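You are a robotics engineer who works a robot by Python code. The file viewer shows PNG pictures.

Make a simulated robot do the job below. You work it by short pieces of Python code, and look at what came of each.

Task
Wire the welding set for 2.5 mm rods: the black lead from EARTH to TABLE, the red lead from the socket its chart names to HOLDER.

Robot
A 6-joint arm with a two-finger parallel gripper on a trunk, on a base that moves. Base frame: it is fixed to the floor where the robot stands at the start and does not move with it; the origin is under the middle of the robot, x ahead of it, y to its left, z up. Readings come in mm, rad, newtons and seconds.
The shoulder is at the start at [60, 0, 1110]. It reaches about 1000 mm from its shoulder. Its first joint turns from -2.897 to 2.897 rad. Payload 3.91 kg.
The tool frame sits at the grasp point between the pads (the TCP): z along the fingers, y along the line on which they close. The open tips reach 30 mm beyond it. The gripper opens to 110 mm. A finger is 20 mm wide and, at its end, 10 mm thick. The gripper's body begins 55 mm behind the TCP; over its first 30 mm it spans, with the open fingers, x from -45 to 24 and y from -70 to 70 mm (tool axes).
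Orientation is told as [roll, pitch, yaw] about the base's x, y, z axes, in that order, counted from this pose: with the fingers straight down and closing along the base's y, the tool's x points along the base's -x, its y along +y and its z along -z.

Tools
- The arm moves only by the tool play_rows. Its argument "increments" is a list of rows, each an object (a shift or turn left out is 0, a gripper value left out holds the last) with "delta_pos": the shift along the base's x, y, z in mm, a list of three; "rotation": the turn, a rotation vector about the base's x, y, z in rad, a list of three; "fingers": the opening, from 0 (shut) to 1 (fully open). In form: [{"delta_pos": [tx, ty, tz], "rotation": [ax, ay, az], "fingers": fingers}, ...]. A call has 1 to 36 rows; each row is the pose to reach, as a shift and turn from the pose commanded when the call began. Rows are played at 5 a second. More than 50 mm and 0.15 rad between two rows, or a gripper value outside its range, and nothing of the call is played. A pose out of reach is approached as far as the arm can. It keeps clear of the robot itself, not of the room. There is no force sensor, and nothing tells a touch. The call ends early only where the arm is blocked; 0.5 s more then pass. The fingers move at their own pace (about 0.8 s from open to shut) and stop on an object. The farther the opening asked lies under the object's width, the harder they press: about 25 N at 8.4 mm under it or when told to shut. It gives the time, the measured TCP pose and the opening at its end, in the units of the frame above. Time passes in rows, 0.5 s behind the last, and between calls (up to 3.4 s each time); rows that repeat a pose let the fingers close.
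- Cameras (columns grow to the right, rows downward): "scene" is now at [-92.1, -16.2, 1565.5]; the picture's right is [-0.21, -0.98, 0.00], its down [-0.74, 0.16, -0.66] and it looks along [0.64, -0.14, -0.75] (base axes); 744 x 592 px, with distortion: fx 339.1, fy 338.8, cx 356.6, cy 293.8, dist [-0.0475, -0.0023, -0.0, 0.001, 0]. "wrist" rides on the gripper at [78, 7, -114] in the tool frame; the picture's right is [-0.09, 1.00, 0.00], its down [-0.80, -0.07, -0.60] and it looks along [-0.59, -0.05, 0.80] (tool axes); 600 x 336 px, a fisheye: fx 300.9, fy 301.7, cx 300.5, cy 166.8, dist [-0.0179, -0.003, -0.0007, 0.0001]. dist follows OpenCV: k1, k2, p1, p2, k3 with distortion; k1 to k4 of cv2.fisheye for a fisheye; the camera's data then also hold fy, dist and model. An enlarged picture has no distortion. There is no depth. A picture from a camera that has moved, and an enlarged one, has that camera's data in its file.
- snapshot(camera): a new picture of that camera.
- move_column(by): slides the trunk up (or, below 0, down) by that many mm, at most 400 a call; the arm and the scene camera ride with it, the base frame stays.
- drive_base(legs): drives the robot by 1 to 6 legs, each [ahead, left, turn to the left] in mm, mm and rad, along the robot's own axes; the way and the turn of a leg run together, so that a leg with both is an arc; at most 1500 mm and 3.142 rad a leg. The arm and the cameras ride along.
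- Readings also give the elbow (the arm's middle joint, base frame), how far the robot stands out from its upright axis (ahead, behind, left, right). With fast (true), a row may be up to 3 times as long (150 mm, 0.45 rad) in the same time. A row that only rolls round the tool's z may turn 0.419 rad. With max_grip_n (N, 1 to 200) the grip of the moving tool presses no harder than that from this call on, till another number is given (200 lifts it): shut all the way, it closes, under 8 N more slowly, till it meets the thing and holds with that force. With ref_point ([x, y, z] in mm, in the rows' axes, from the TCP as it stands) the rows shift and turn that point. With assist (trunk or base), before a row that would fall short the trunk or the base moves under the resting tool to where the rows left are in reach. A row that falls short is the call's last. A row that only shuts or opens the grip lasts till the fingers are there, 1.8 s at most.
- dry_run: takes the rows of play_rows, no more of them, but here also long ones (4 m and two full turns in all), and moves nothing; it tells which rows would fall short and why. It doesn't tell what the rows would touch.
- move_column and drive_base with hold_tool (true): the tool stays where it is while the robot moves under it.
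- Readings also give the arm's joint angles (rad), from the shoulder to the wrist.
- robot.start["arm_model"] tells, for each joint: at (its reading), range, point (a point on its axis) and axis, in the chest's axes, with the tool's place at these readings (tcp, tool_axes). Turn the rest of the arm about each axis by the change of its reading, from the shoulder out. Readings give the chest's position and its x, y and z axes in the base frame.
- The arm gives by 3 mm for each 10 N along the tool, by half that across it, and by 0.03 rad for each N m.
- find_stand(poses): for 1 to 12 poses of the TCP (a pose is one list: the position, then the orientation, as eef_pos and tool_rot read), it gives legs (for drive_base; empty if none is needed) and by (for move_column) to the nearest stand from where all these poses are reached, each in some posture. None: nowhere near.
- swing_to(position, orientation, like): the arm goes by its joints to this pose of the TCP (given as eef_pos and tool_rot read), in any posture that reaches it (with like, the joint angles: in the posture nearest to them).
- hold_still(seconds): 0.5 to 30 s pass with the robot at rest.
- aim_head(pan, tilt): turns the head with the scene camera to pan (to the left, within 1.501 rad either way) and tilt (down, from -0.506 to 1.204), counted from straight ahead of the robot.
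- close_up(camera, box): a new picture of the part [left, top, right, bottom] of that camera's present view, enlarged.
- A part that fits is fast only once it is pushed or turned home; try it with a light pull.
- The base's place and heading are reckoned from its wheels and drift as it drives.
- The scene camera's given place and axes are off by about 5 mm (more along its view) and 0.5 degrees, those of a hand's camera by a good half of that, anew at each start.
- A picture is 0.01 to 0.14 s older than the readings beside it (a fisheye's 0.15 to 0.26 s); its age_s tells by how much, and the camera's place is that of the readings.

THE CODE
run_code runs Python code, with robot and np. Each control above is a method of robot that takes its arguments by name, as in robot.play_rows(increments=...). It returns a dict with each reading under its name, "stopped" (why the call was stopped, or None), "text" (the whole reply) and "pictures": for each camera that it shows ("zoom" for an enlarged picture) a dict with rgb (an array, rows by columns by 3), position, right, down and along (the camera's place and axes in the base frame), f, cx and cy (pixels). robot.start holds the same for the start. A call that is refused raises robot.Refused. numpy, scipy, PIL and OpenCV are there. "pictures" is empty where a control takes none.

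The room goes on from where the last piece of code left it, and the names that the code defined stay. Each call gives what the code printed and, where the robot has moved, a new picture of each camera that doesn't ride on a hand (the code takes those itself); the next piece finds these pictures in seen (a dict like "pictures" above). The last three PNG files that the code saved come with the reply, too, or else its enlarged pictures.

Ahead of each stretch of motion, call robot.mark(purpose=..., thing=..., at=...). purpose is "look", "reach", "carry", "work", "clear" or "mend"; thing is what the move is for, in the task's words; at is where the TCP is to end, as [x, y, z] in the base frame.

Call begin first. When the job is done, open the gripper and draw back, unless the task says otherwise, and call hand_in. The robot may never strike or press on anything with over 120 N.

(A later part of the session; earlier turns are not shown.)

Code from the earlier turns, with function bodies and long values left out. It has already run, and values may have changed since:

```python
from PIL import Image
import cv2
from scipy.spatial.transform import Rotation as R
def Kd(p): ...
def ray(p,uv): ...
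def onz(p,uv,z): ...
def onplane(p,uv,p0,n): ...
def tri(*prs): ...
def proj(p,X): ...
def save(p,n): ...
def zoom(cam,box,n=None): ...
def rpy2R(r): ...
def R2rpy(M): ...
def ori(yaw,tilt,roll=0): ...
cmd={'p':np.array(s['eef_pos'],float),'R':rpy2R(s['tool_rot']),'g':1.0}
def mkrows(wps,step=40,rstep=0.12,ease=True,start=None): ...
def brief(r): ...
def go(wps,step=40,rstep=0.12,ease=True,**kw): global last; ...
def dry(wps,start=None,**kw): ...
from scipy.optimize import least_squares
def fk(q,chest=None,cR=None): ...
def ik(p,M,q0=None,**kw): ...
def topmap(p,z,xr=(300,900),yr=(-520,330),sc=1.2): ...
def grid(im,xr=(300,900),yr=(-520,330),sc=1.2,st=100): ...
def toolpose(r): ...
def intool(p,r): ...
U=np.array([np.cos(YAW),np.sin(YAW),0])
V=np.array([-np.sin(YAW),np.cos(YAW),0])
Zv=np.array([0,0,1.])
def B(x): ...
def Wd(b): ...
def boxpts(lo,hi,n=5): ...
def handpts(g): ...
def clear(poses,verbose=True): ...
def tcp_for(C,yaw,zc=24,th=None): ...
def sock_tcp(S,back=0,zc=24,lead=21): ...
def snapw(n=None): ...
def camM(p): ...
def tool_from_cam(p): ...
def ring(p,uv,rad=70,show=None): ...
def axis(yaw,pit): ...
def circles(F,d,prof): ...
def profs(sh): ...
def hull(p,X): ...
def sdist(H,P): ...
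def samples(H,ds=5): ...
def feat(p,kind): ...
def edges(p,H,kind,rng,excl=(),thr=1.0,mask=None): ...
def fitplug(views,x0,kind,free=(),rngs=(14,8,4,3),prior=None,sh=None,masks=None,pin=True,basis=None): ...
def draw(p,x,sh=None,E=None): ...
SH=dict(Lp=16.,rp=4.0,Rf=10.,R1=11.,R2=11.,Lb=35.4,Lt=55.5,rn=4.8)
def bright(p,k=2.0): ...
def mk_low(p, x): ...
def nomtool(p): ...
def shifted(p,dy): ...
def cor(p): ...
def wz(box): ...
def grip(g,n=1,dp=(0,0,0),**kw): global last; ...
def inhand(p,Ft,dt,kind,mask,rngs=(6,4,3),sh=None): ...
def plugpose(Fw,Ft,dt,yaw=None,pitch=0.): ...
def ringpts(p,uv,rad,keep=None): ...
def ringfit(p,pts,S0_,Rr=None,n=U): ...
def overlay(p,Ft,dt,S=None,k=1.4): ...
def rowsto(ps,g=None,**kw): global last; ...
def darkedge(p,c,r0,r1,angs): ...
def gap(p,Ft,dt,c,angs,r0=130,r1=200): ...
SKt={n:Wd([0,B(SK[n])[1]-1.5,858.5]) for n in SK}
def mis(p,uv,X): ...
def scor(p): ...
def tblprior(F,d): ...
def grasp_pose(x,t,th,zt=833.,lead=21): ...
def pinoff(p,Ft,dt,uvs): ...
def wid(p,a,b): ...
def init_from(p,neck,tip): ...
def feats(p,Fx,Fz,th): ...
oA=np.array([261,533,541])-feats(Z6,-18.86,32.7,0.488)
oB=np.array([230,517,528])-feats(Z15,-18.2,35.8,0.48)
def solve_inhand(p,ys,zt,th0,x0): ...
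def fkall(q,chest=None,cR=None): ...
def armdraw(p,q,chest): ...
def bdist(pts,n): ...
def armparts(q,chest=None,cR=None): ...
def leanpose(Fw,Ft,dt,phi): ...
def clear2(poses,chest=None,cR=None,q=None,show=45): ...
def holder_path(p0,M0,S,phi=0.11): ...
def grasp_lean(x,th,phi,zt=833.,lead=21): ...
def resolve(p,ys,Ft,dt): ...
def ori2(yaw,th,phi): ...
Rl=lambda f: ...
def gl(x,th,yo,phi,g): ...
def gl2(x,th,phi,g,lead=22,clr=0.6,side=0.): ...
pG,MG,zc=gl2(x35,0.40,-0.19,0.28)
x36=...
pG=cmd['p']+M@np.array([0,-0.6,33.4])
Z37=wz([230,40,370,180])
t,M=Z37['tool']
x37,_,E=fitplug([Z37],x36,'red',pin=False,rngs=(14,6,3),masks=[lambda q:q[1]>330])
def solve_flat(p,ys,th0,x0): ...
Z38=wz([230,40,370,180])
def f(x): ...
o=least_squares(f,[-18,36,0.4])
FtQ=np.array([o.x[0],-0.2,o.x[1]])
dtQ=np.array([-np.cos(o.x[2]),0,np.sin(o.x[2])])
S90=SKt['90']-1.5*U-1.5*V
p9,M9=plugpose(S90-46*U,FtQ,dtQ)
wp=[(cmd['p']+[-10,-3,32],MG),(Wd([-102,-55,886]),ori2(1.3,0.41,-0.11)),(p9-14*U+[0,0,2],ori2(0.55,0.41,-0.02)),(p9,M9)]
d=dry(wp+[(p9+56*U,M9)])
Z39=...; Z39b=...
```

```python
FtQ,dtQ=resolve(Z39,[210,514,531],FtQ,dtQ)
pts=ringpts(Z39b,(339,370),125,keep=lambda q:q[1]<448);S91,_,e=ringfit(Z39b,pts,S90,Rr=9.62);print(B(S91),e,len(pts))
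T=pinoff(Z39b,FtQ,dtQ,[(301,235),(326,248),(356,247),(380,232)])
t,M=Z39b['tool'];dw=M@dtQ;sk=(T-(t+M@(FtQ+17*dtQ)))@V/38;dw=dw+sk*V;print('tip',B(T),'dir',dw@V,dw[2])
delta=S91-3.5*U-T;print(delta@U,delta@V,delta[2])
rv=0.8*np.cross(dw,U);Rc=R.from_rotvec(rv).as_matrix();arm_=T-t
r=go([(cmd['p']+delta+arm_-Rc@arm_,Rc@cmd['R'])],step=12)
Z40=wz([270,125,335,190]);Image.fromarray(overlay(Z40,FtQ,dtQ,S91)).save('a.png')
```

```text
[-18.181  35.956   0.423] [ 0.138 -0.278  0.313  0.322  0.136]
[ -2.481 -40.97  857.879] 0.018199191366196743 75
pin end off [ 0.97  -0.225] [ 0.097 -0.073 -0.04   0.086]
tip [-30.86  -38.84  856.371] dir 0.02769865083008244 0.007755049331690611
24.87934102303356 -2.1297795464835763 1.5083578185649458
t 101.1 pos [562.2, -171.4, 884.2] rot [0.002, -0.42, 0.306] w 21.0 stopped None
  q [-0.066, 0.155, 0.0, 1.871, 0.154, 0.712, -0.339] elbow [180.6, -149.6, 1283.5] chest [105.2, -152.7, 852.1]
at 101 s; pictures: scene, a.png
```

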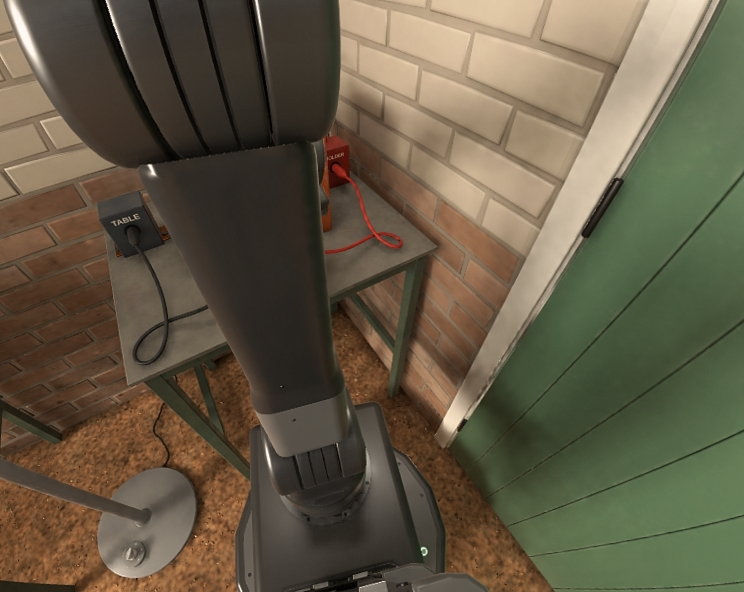

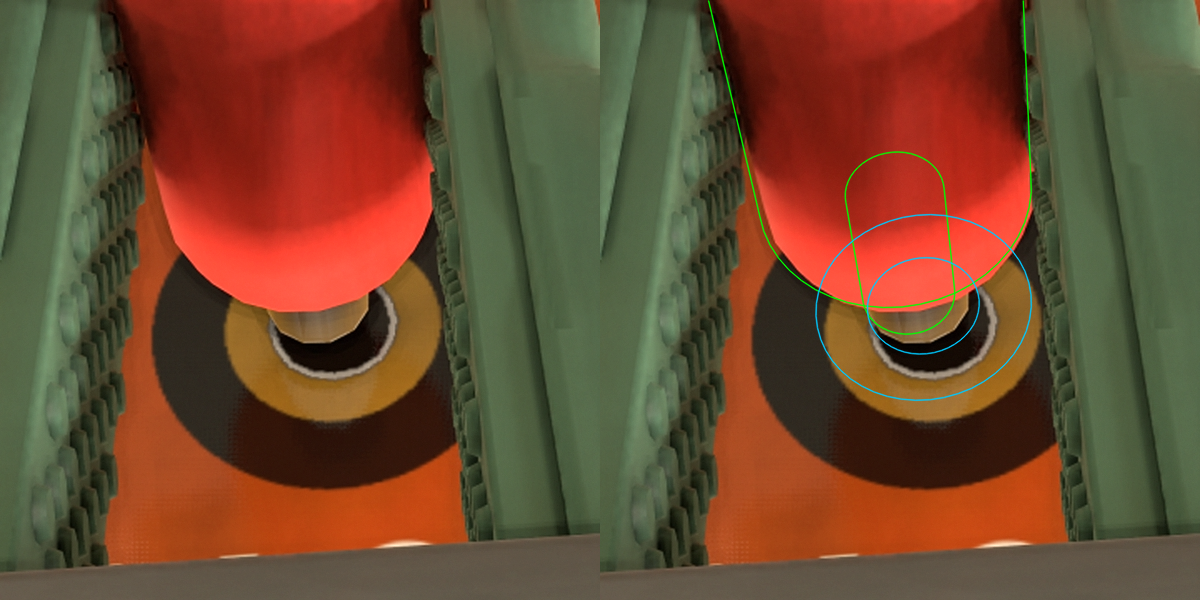

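```python
pts=ringpts(Z40,(334,328),135,keep=lambda q:q[1]>318 or (q[0]>425 and q[1]>275));S92,_,e=ringfit(Z40,pts,S91,Rr=9.61);print(B(S92),e,len(pts))
T=pinoff(Z40,FtQ,dtQ,[(279,329),(305,343),(337,342),(363,324)]);off=B(S92)-B(T);print(B(T),off)
```

```text
[ -1.981 -40.257 859.79 ] 0.013465487074037163 54
pin end off [ 0.92  -0.122] [ 0.148 -0.099 -0.054  0.127]
[ -5.497 -40.993 859.66 ] [3.516 0.736 0.13 ]
at 101 s; pictures: none, as the robot has not moved
```

```python
p0=cmd['p']+0.75*V+0.1*Zv
robot.mark(purpose='work',thing='red plug into 90 A',at=(p0+20.5*U).tolist())
r=rowsto([p0+U*k for k in (0.8,3.5,7.5,12,17,21,24.5,27.5,29.5,30.5)])
Z41=wz([260,105,345,190]);t,M=Z41['tool'];print('cmd',B(cmd['p']),'read',B(r['eef_pos']),'cam',B(t),'F',B(t+M@FtQ))
print(gap(Z41,FtQ,dtQ,(298,275),np.linspace(0.85,2.4,30)))
Image.fromarray(overlay(Z41,FtQ,dtQ,t+M@FtQ,k=1.6)).save('a.png')
```

```text
t 103.2 pos [580.2, -164.1, 885.5] rot [0.008, -0.394, 0.306] w 21.0 stopped None
  q [-0.089, 0.209, 0.0, 1.81, 0.133, 0.744, -0.3] elbow [203.0, -149.6, 1282.7] chest [103.3, -154.2, 851.7]
cmd [-23.487 -41.741 885.598] read [-34.786 -40.916 885.5  ] cam [-32.94  -39.734 885.616] F [ -2.435 -40.366 859.301]
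(array([1.222, 0.448]), np.float64(0.022657219658585248))
at 103 s; pictures: scene, a.png
```

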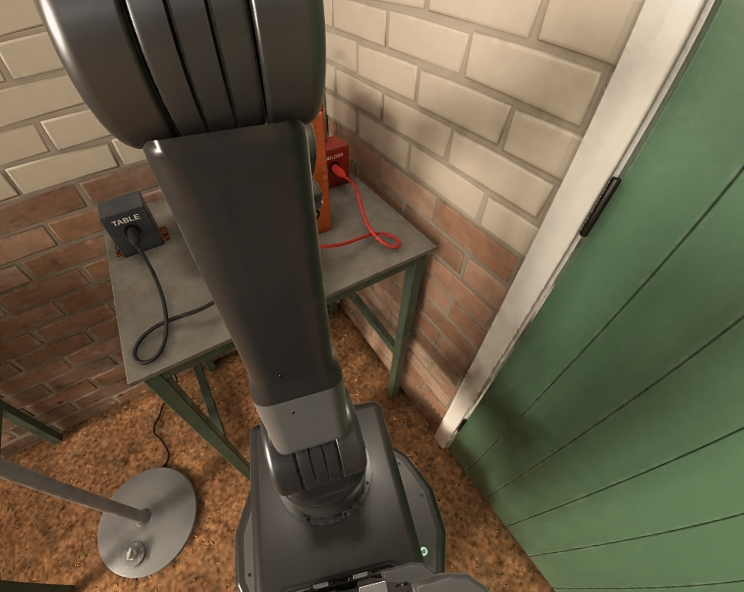

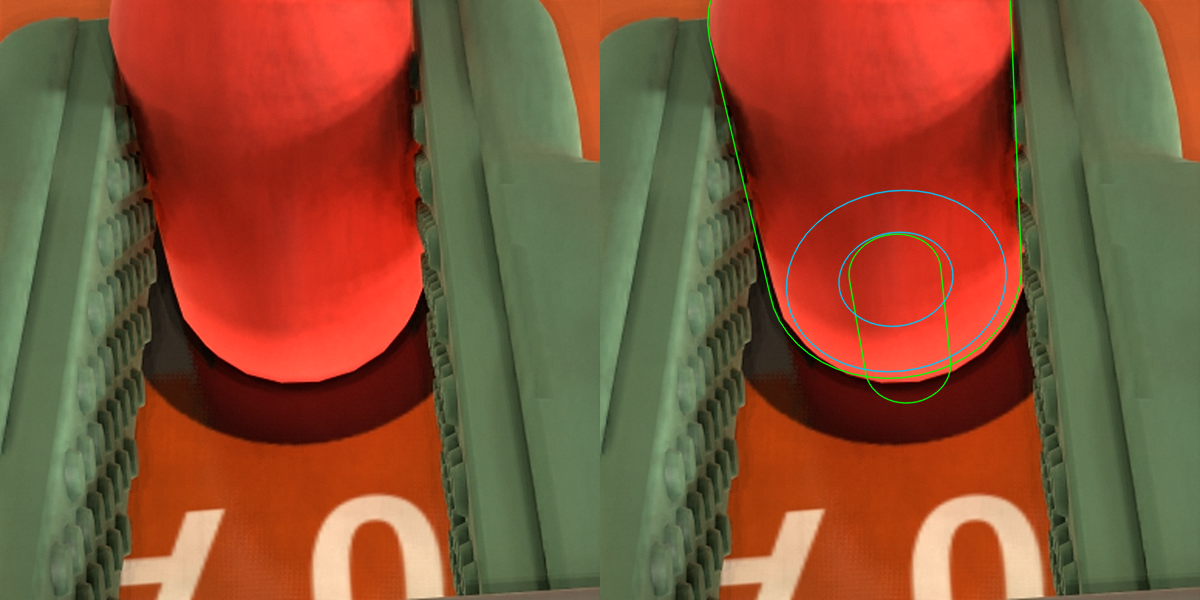

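```python
r=rowsto([cmd['p']-U*k for k in (5.5,10.3,13)])
Z42=wz([260,105,345,190]);t,M=Z42['tool'];print('cmd',B(cmd['p']),'read',B(r['eef_pos']),'cam',B(t))
print(gap(Z42,FtQ,dtQ,(298,275),np.linspace(0.85,2.4,30)))
Image.fromarray(np.hstack([bright(Z41,1.6),bright(Z42,1.6)])).save('a.png')
pn=cmd['p']+2.3*U;up=pn-cmd['R'][:,2]*35+[0,0,25]
wp=[(up,cmd['R'],0.5),(Wd([-90,-60,1000]),ori(0.3,0.25),0.8),(Wd([-125,-90,1060]),ori(0.3,0.1),1.0)]
print(*clear2(mkrows(wp,start=dict(cmd,p=pn,g=0.4))[1]));d=dry(wp)
```

```text
t 104.2 pos [580.5, -163.8, 883.4] rot [0.004, -0.411, 0.307] w 21.0 stopped None
  q [-0.086, 0.195, 0.0, 1.827, 0.14, 0.721, -0.311] elbow [199.2, -148.9, 1283.5] chest [105.8, -153.3, 851.8]
cmd [-36.487 -41.741 885.598] read [-34.404 -40.73  883.4  ] cam [-34.102 -39.765 884.388]
(array([1.426, 0.391]), np.float64(0.012629054517869776))
{'fing-welder': (13.4, 0), 'body-welder': (34.8, 0), 'wrist-welder': (22.1, 0)} [ 0.08  0.04  0.    1.44  0.04  1.57 -0.38] 0.0
8 every row is in reach
at 104 s; pictures: scene, a.png
```

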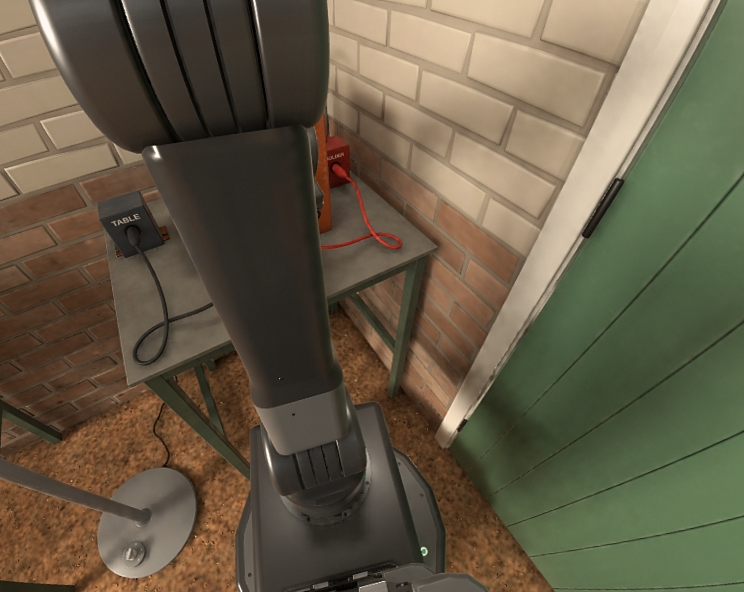

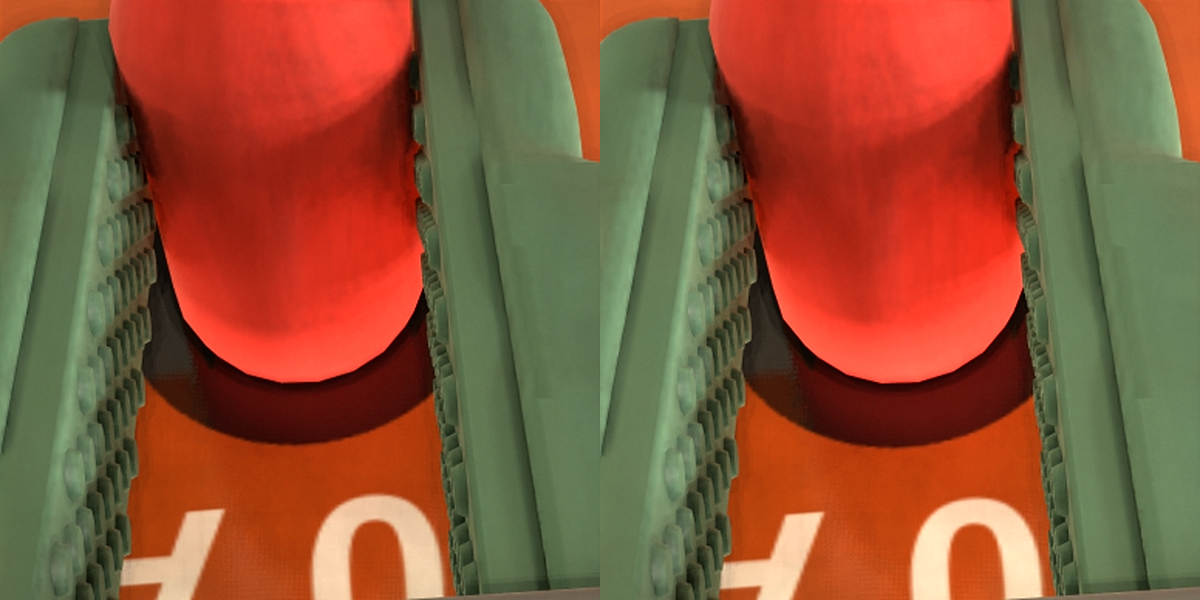

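```python
robot.mark(purpose='clear',thing='red plug in 90 A',at=wp[-1][0].tolist())
r=grip(0.4,3,2.3*U)
r=go(wp)
W43=cor(snapw())
a=wz(list(np.r_[proj(W43,S90)[0]-[45,55],proj(W43,S90)[0]+[45,35]].clip(0,[600,336,600,336]).round().astype(int).tolist()))
b=wz(list(np.r_[proj(W43,SKt['EARTH'])[0]-[40,50],proj(W43,SKt['EARTH'])[0]+[40,30]].clip(0,[600,336,600,336]).round().astype(int).tolist()))
c=zoom('scene',[100,200,170,270]);d_=zoom('scene',[310,140,375,205])
rs=lambda p:cv2.resize(bright(p,1.3)[::-1,::-1] if p.get('cor') else bright(p,1.3),(500,int(500*p['rgb'].shape[0]/p['rgb'].shape[1])))
Image.fromarray(np.vstack([np.hstack([rs(b),rs(a)]),np.hstack([rs(c),rs(d_)])])).save('a.png')
Image.fromarray(W43['rgb'][::-1,::-1]).resize((1200,672),Image.LANCZOS).save('w.png')
```

```text
t 104.9 pos [582.3, -162.3, 884.1] rot [0.0, -0.418, 0.31] w 43.9 stopped None
  q [-0.089, 0.201, 0.0, 1.826, 0.138, 0.71, -0.309] elbow [199.9, -148.8, 1281.8] chest [105.4, -153.4, 851.8]
t 107.1 pos [511.6, -240.3, 1059.9] rot [0.002, -0.104, 0.298] w 110.1 stopped None
  q [0.084, 0.044, 0.0, 1.435, 0.042, 1.569, -0.382] elbow [133.6, -150.0, 1282.7] chest [103.9, -153.1, 851.2]
at 107 s; pictures: scene, a.png, w.png
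```

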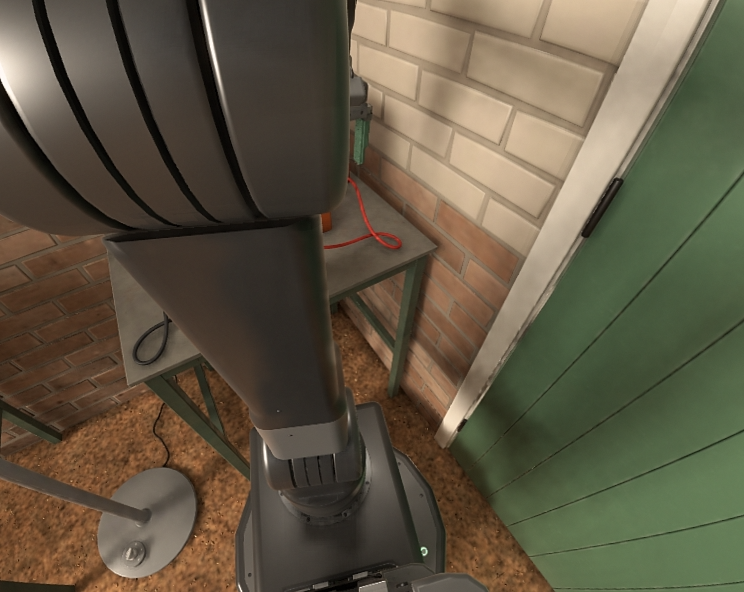

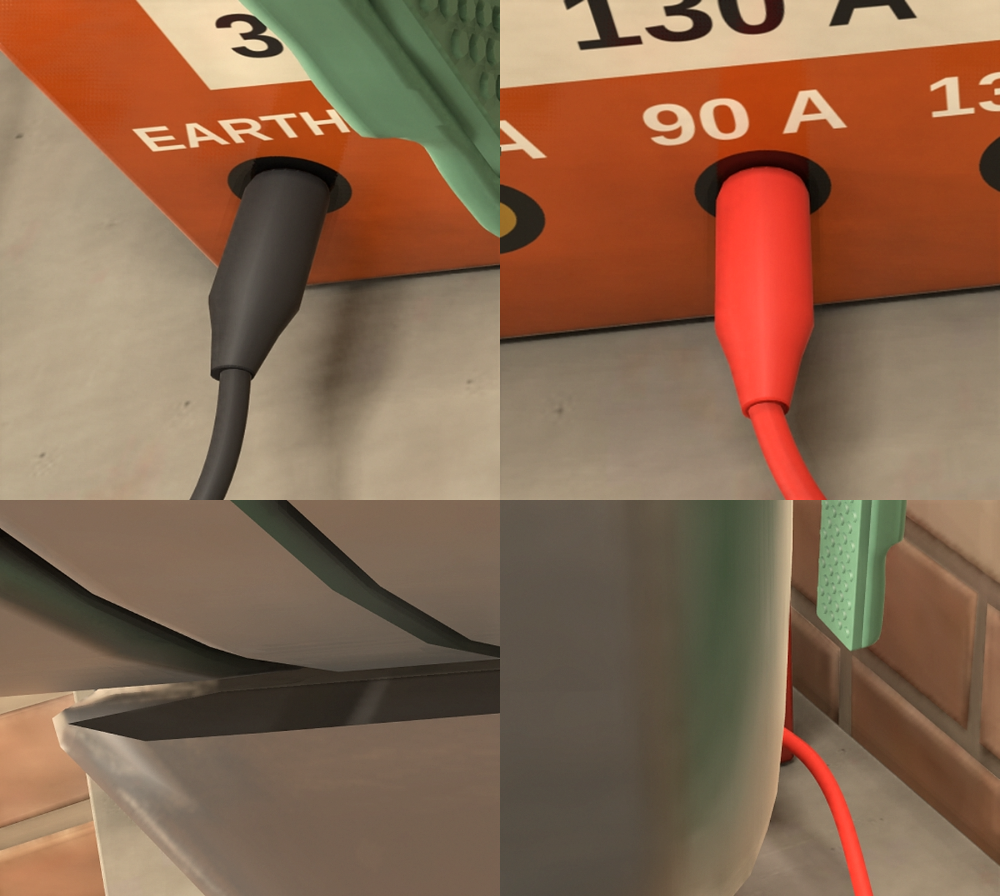

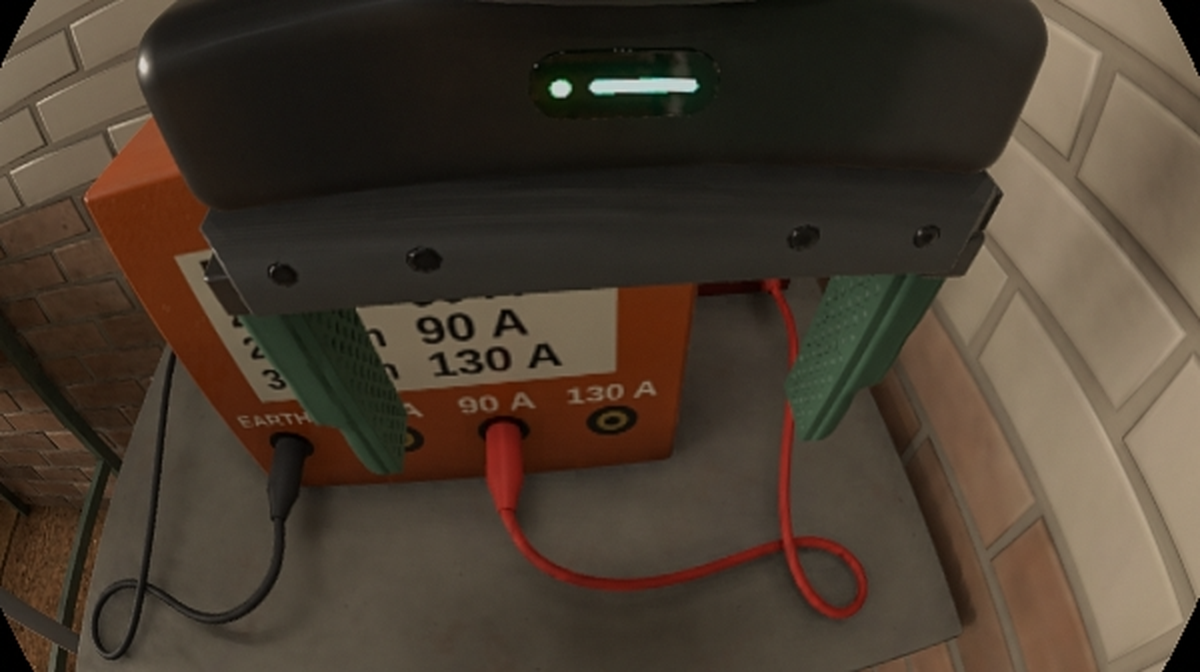

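Request:
hand_in()

```text
Handed in.
```

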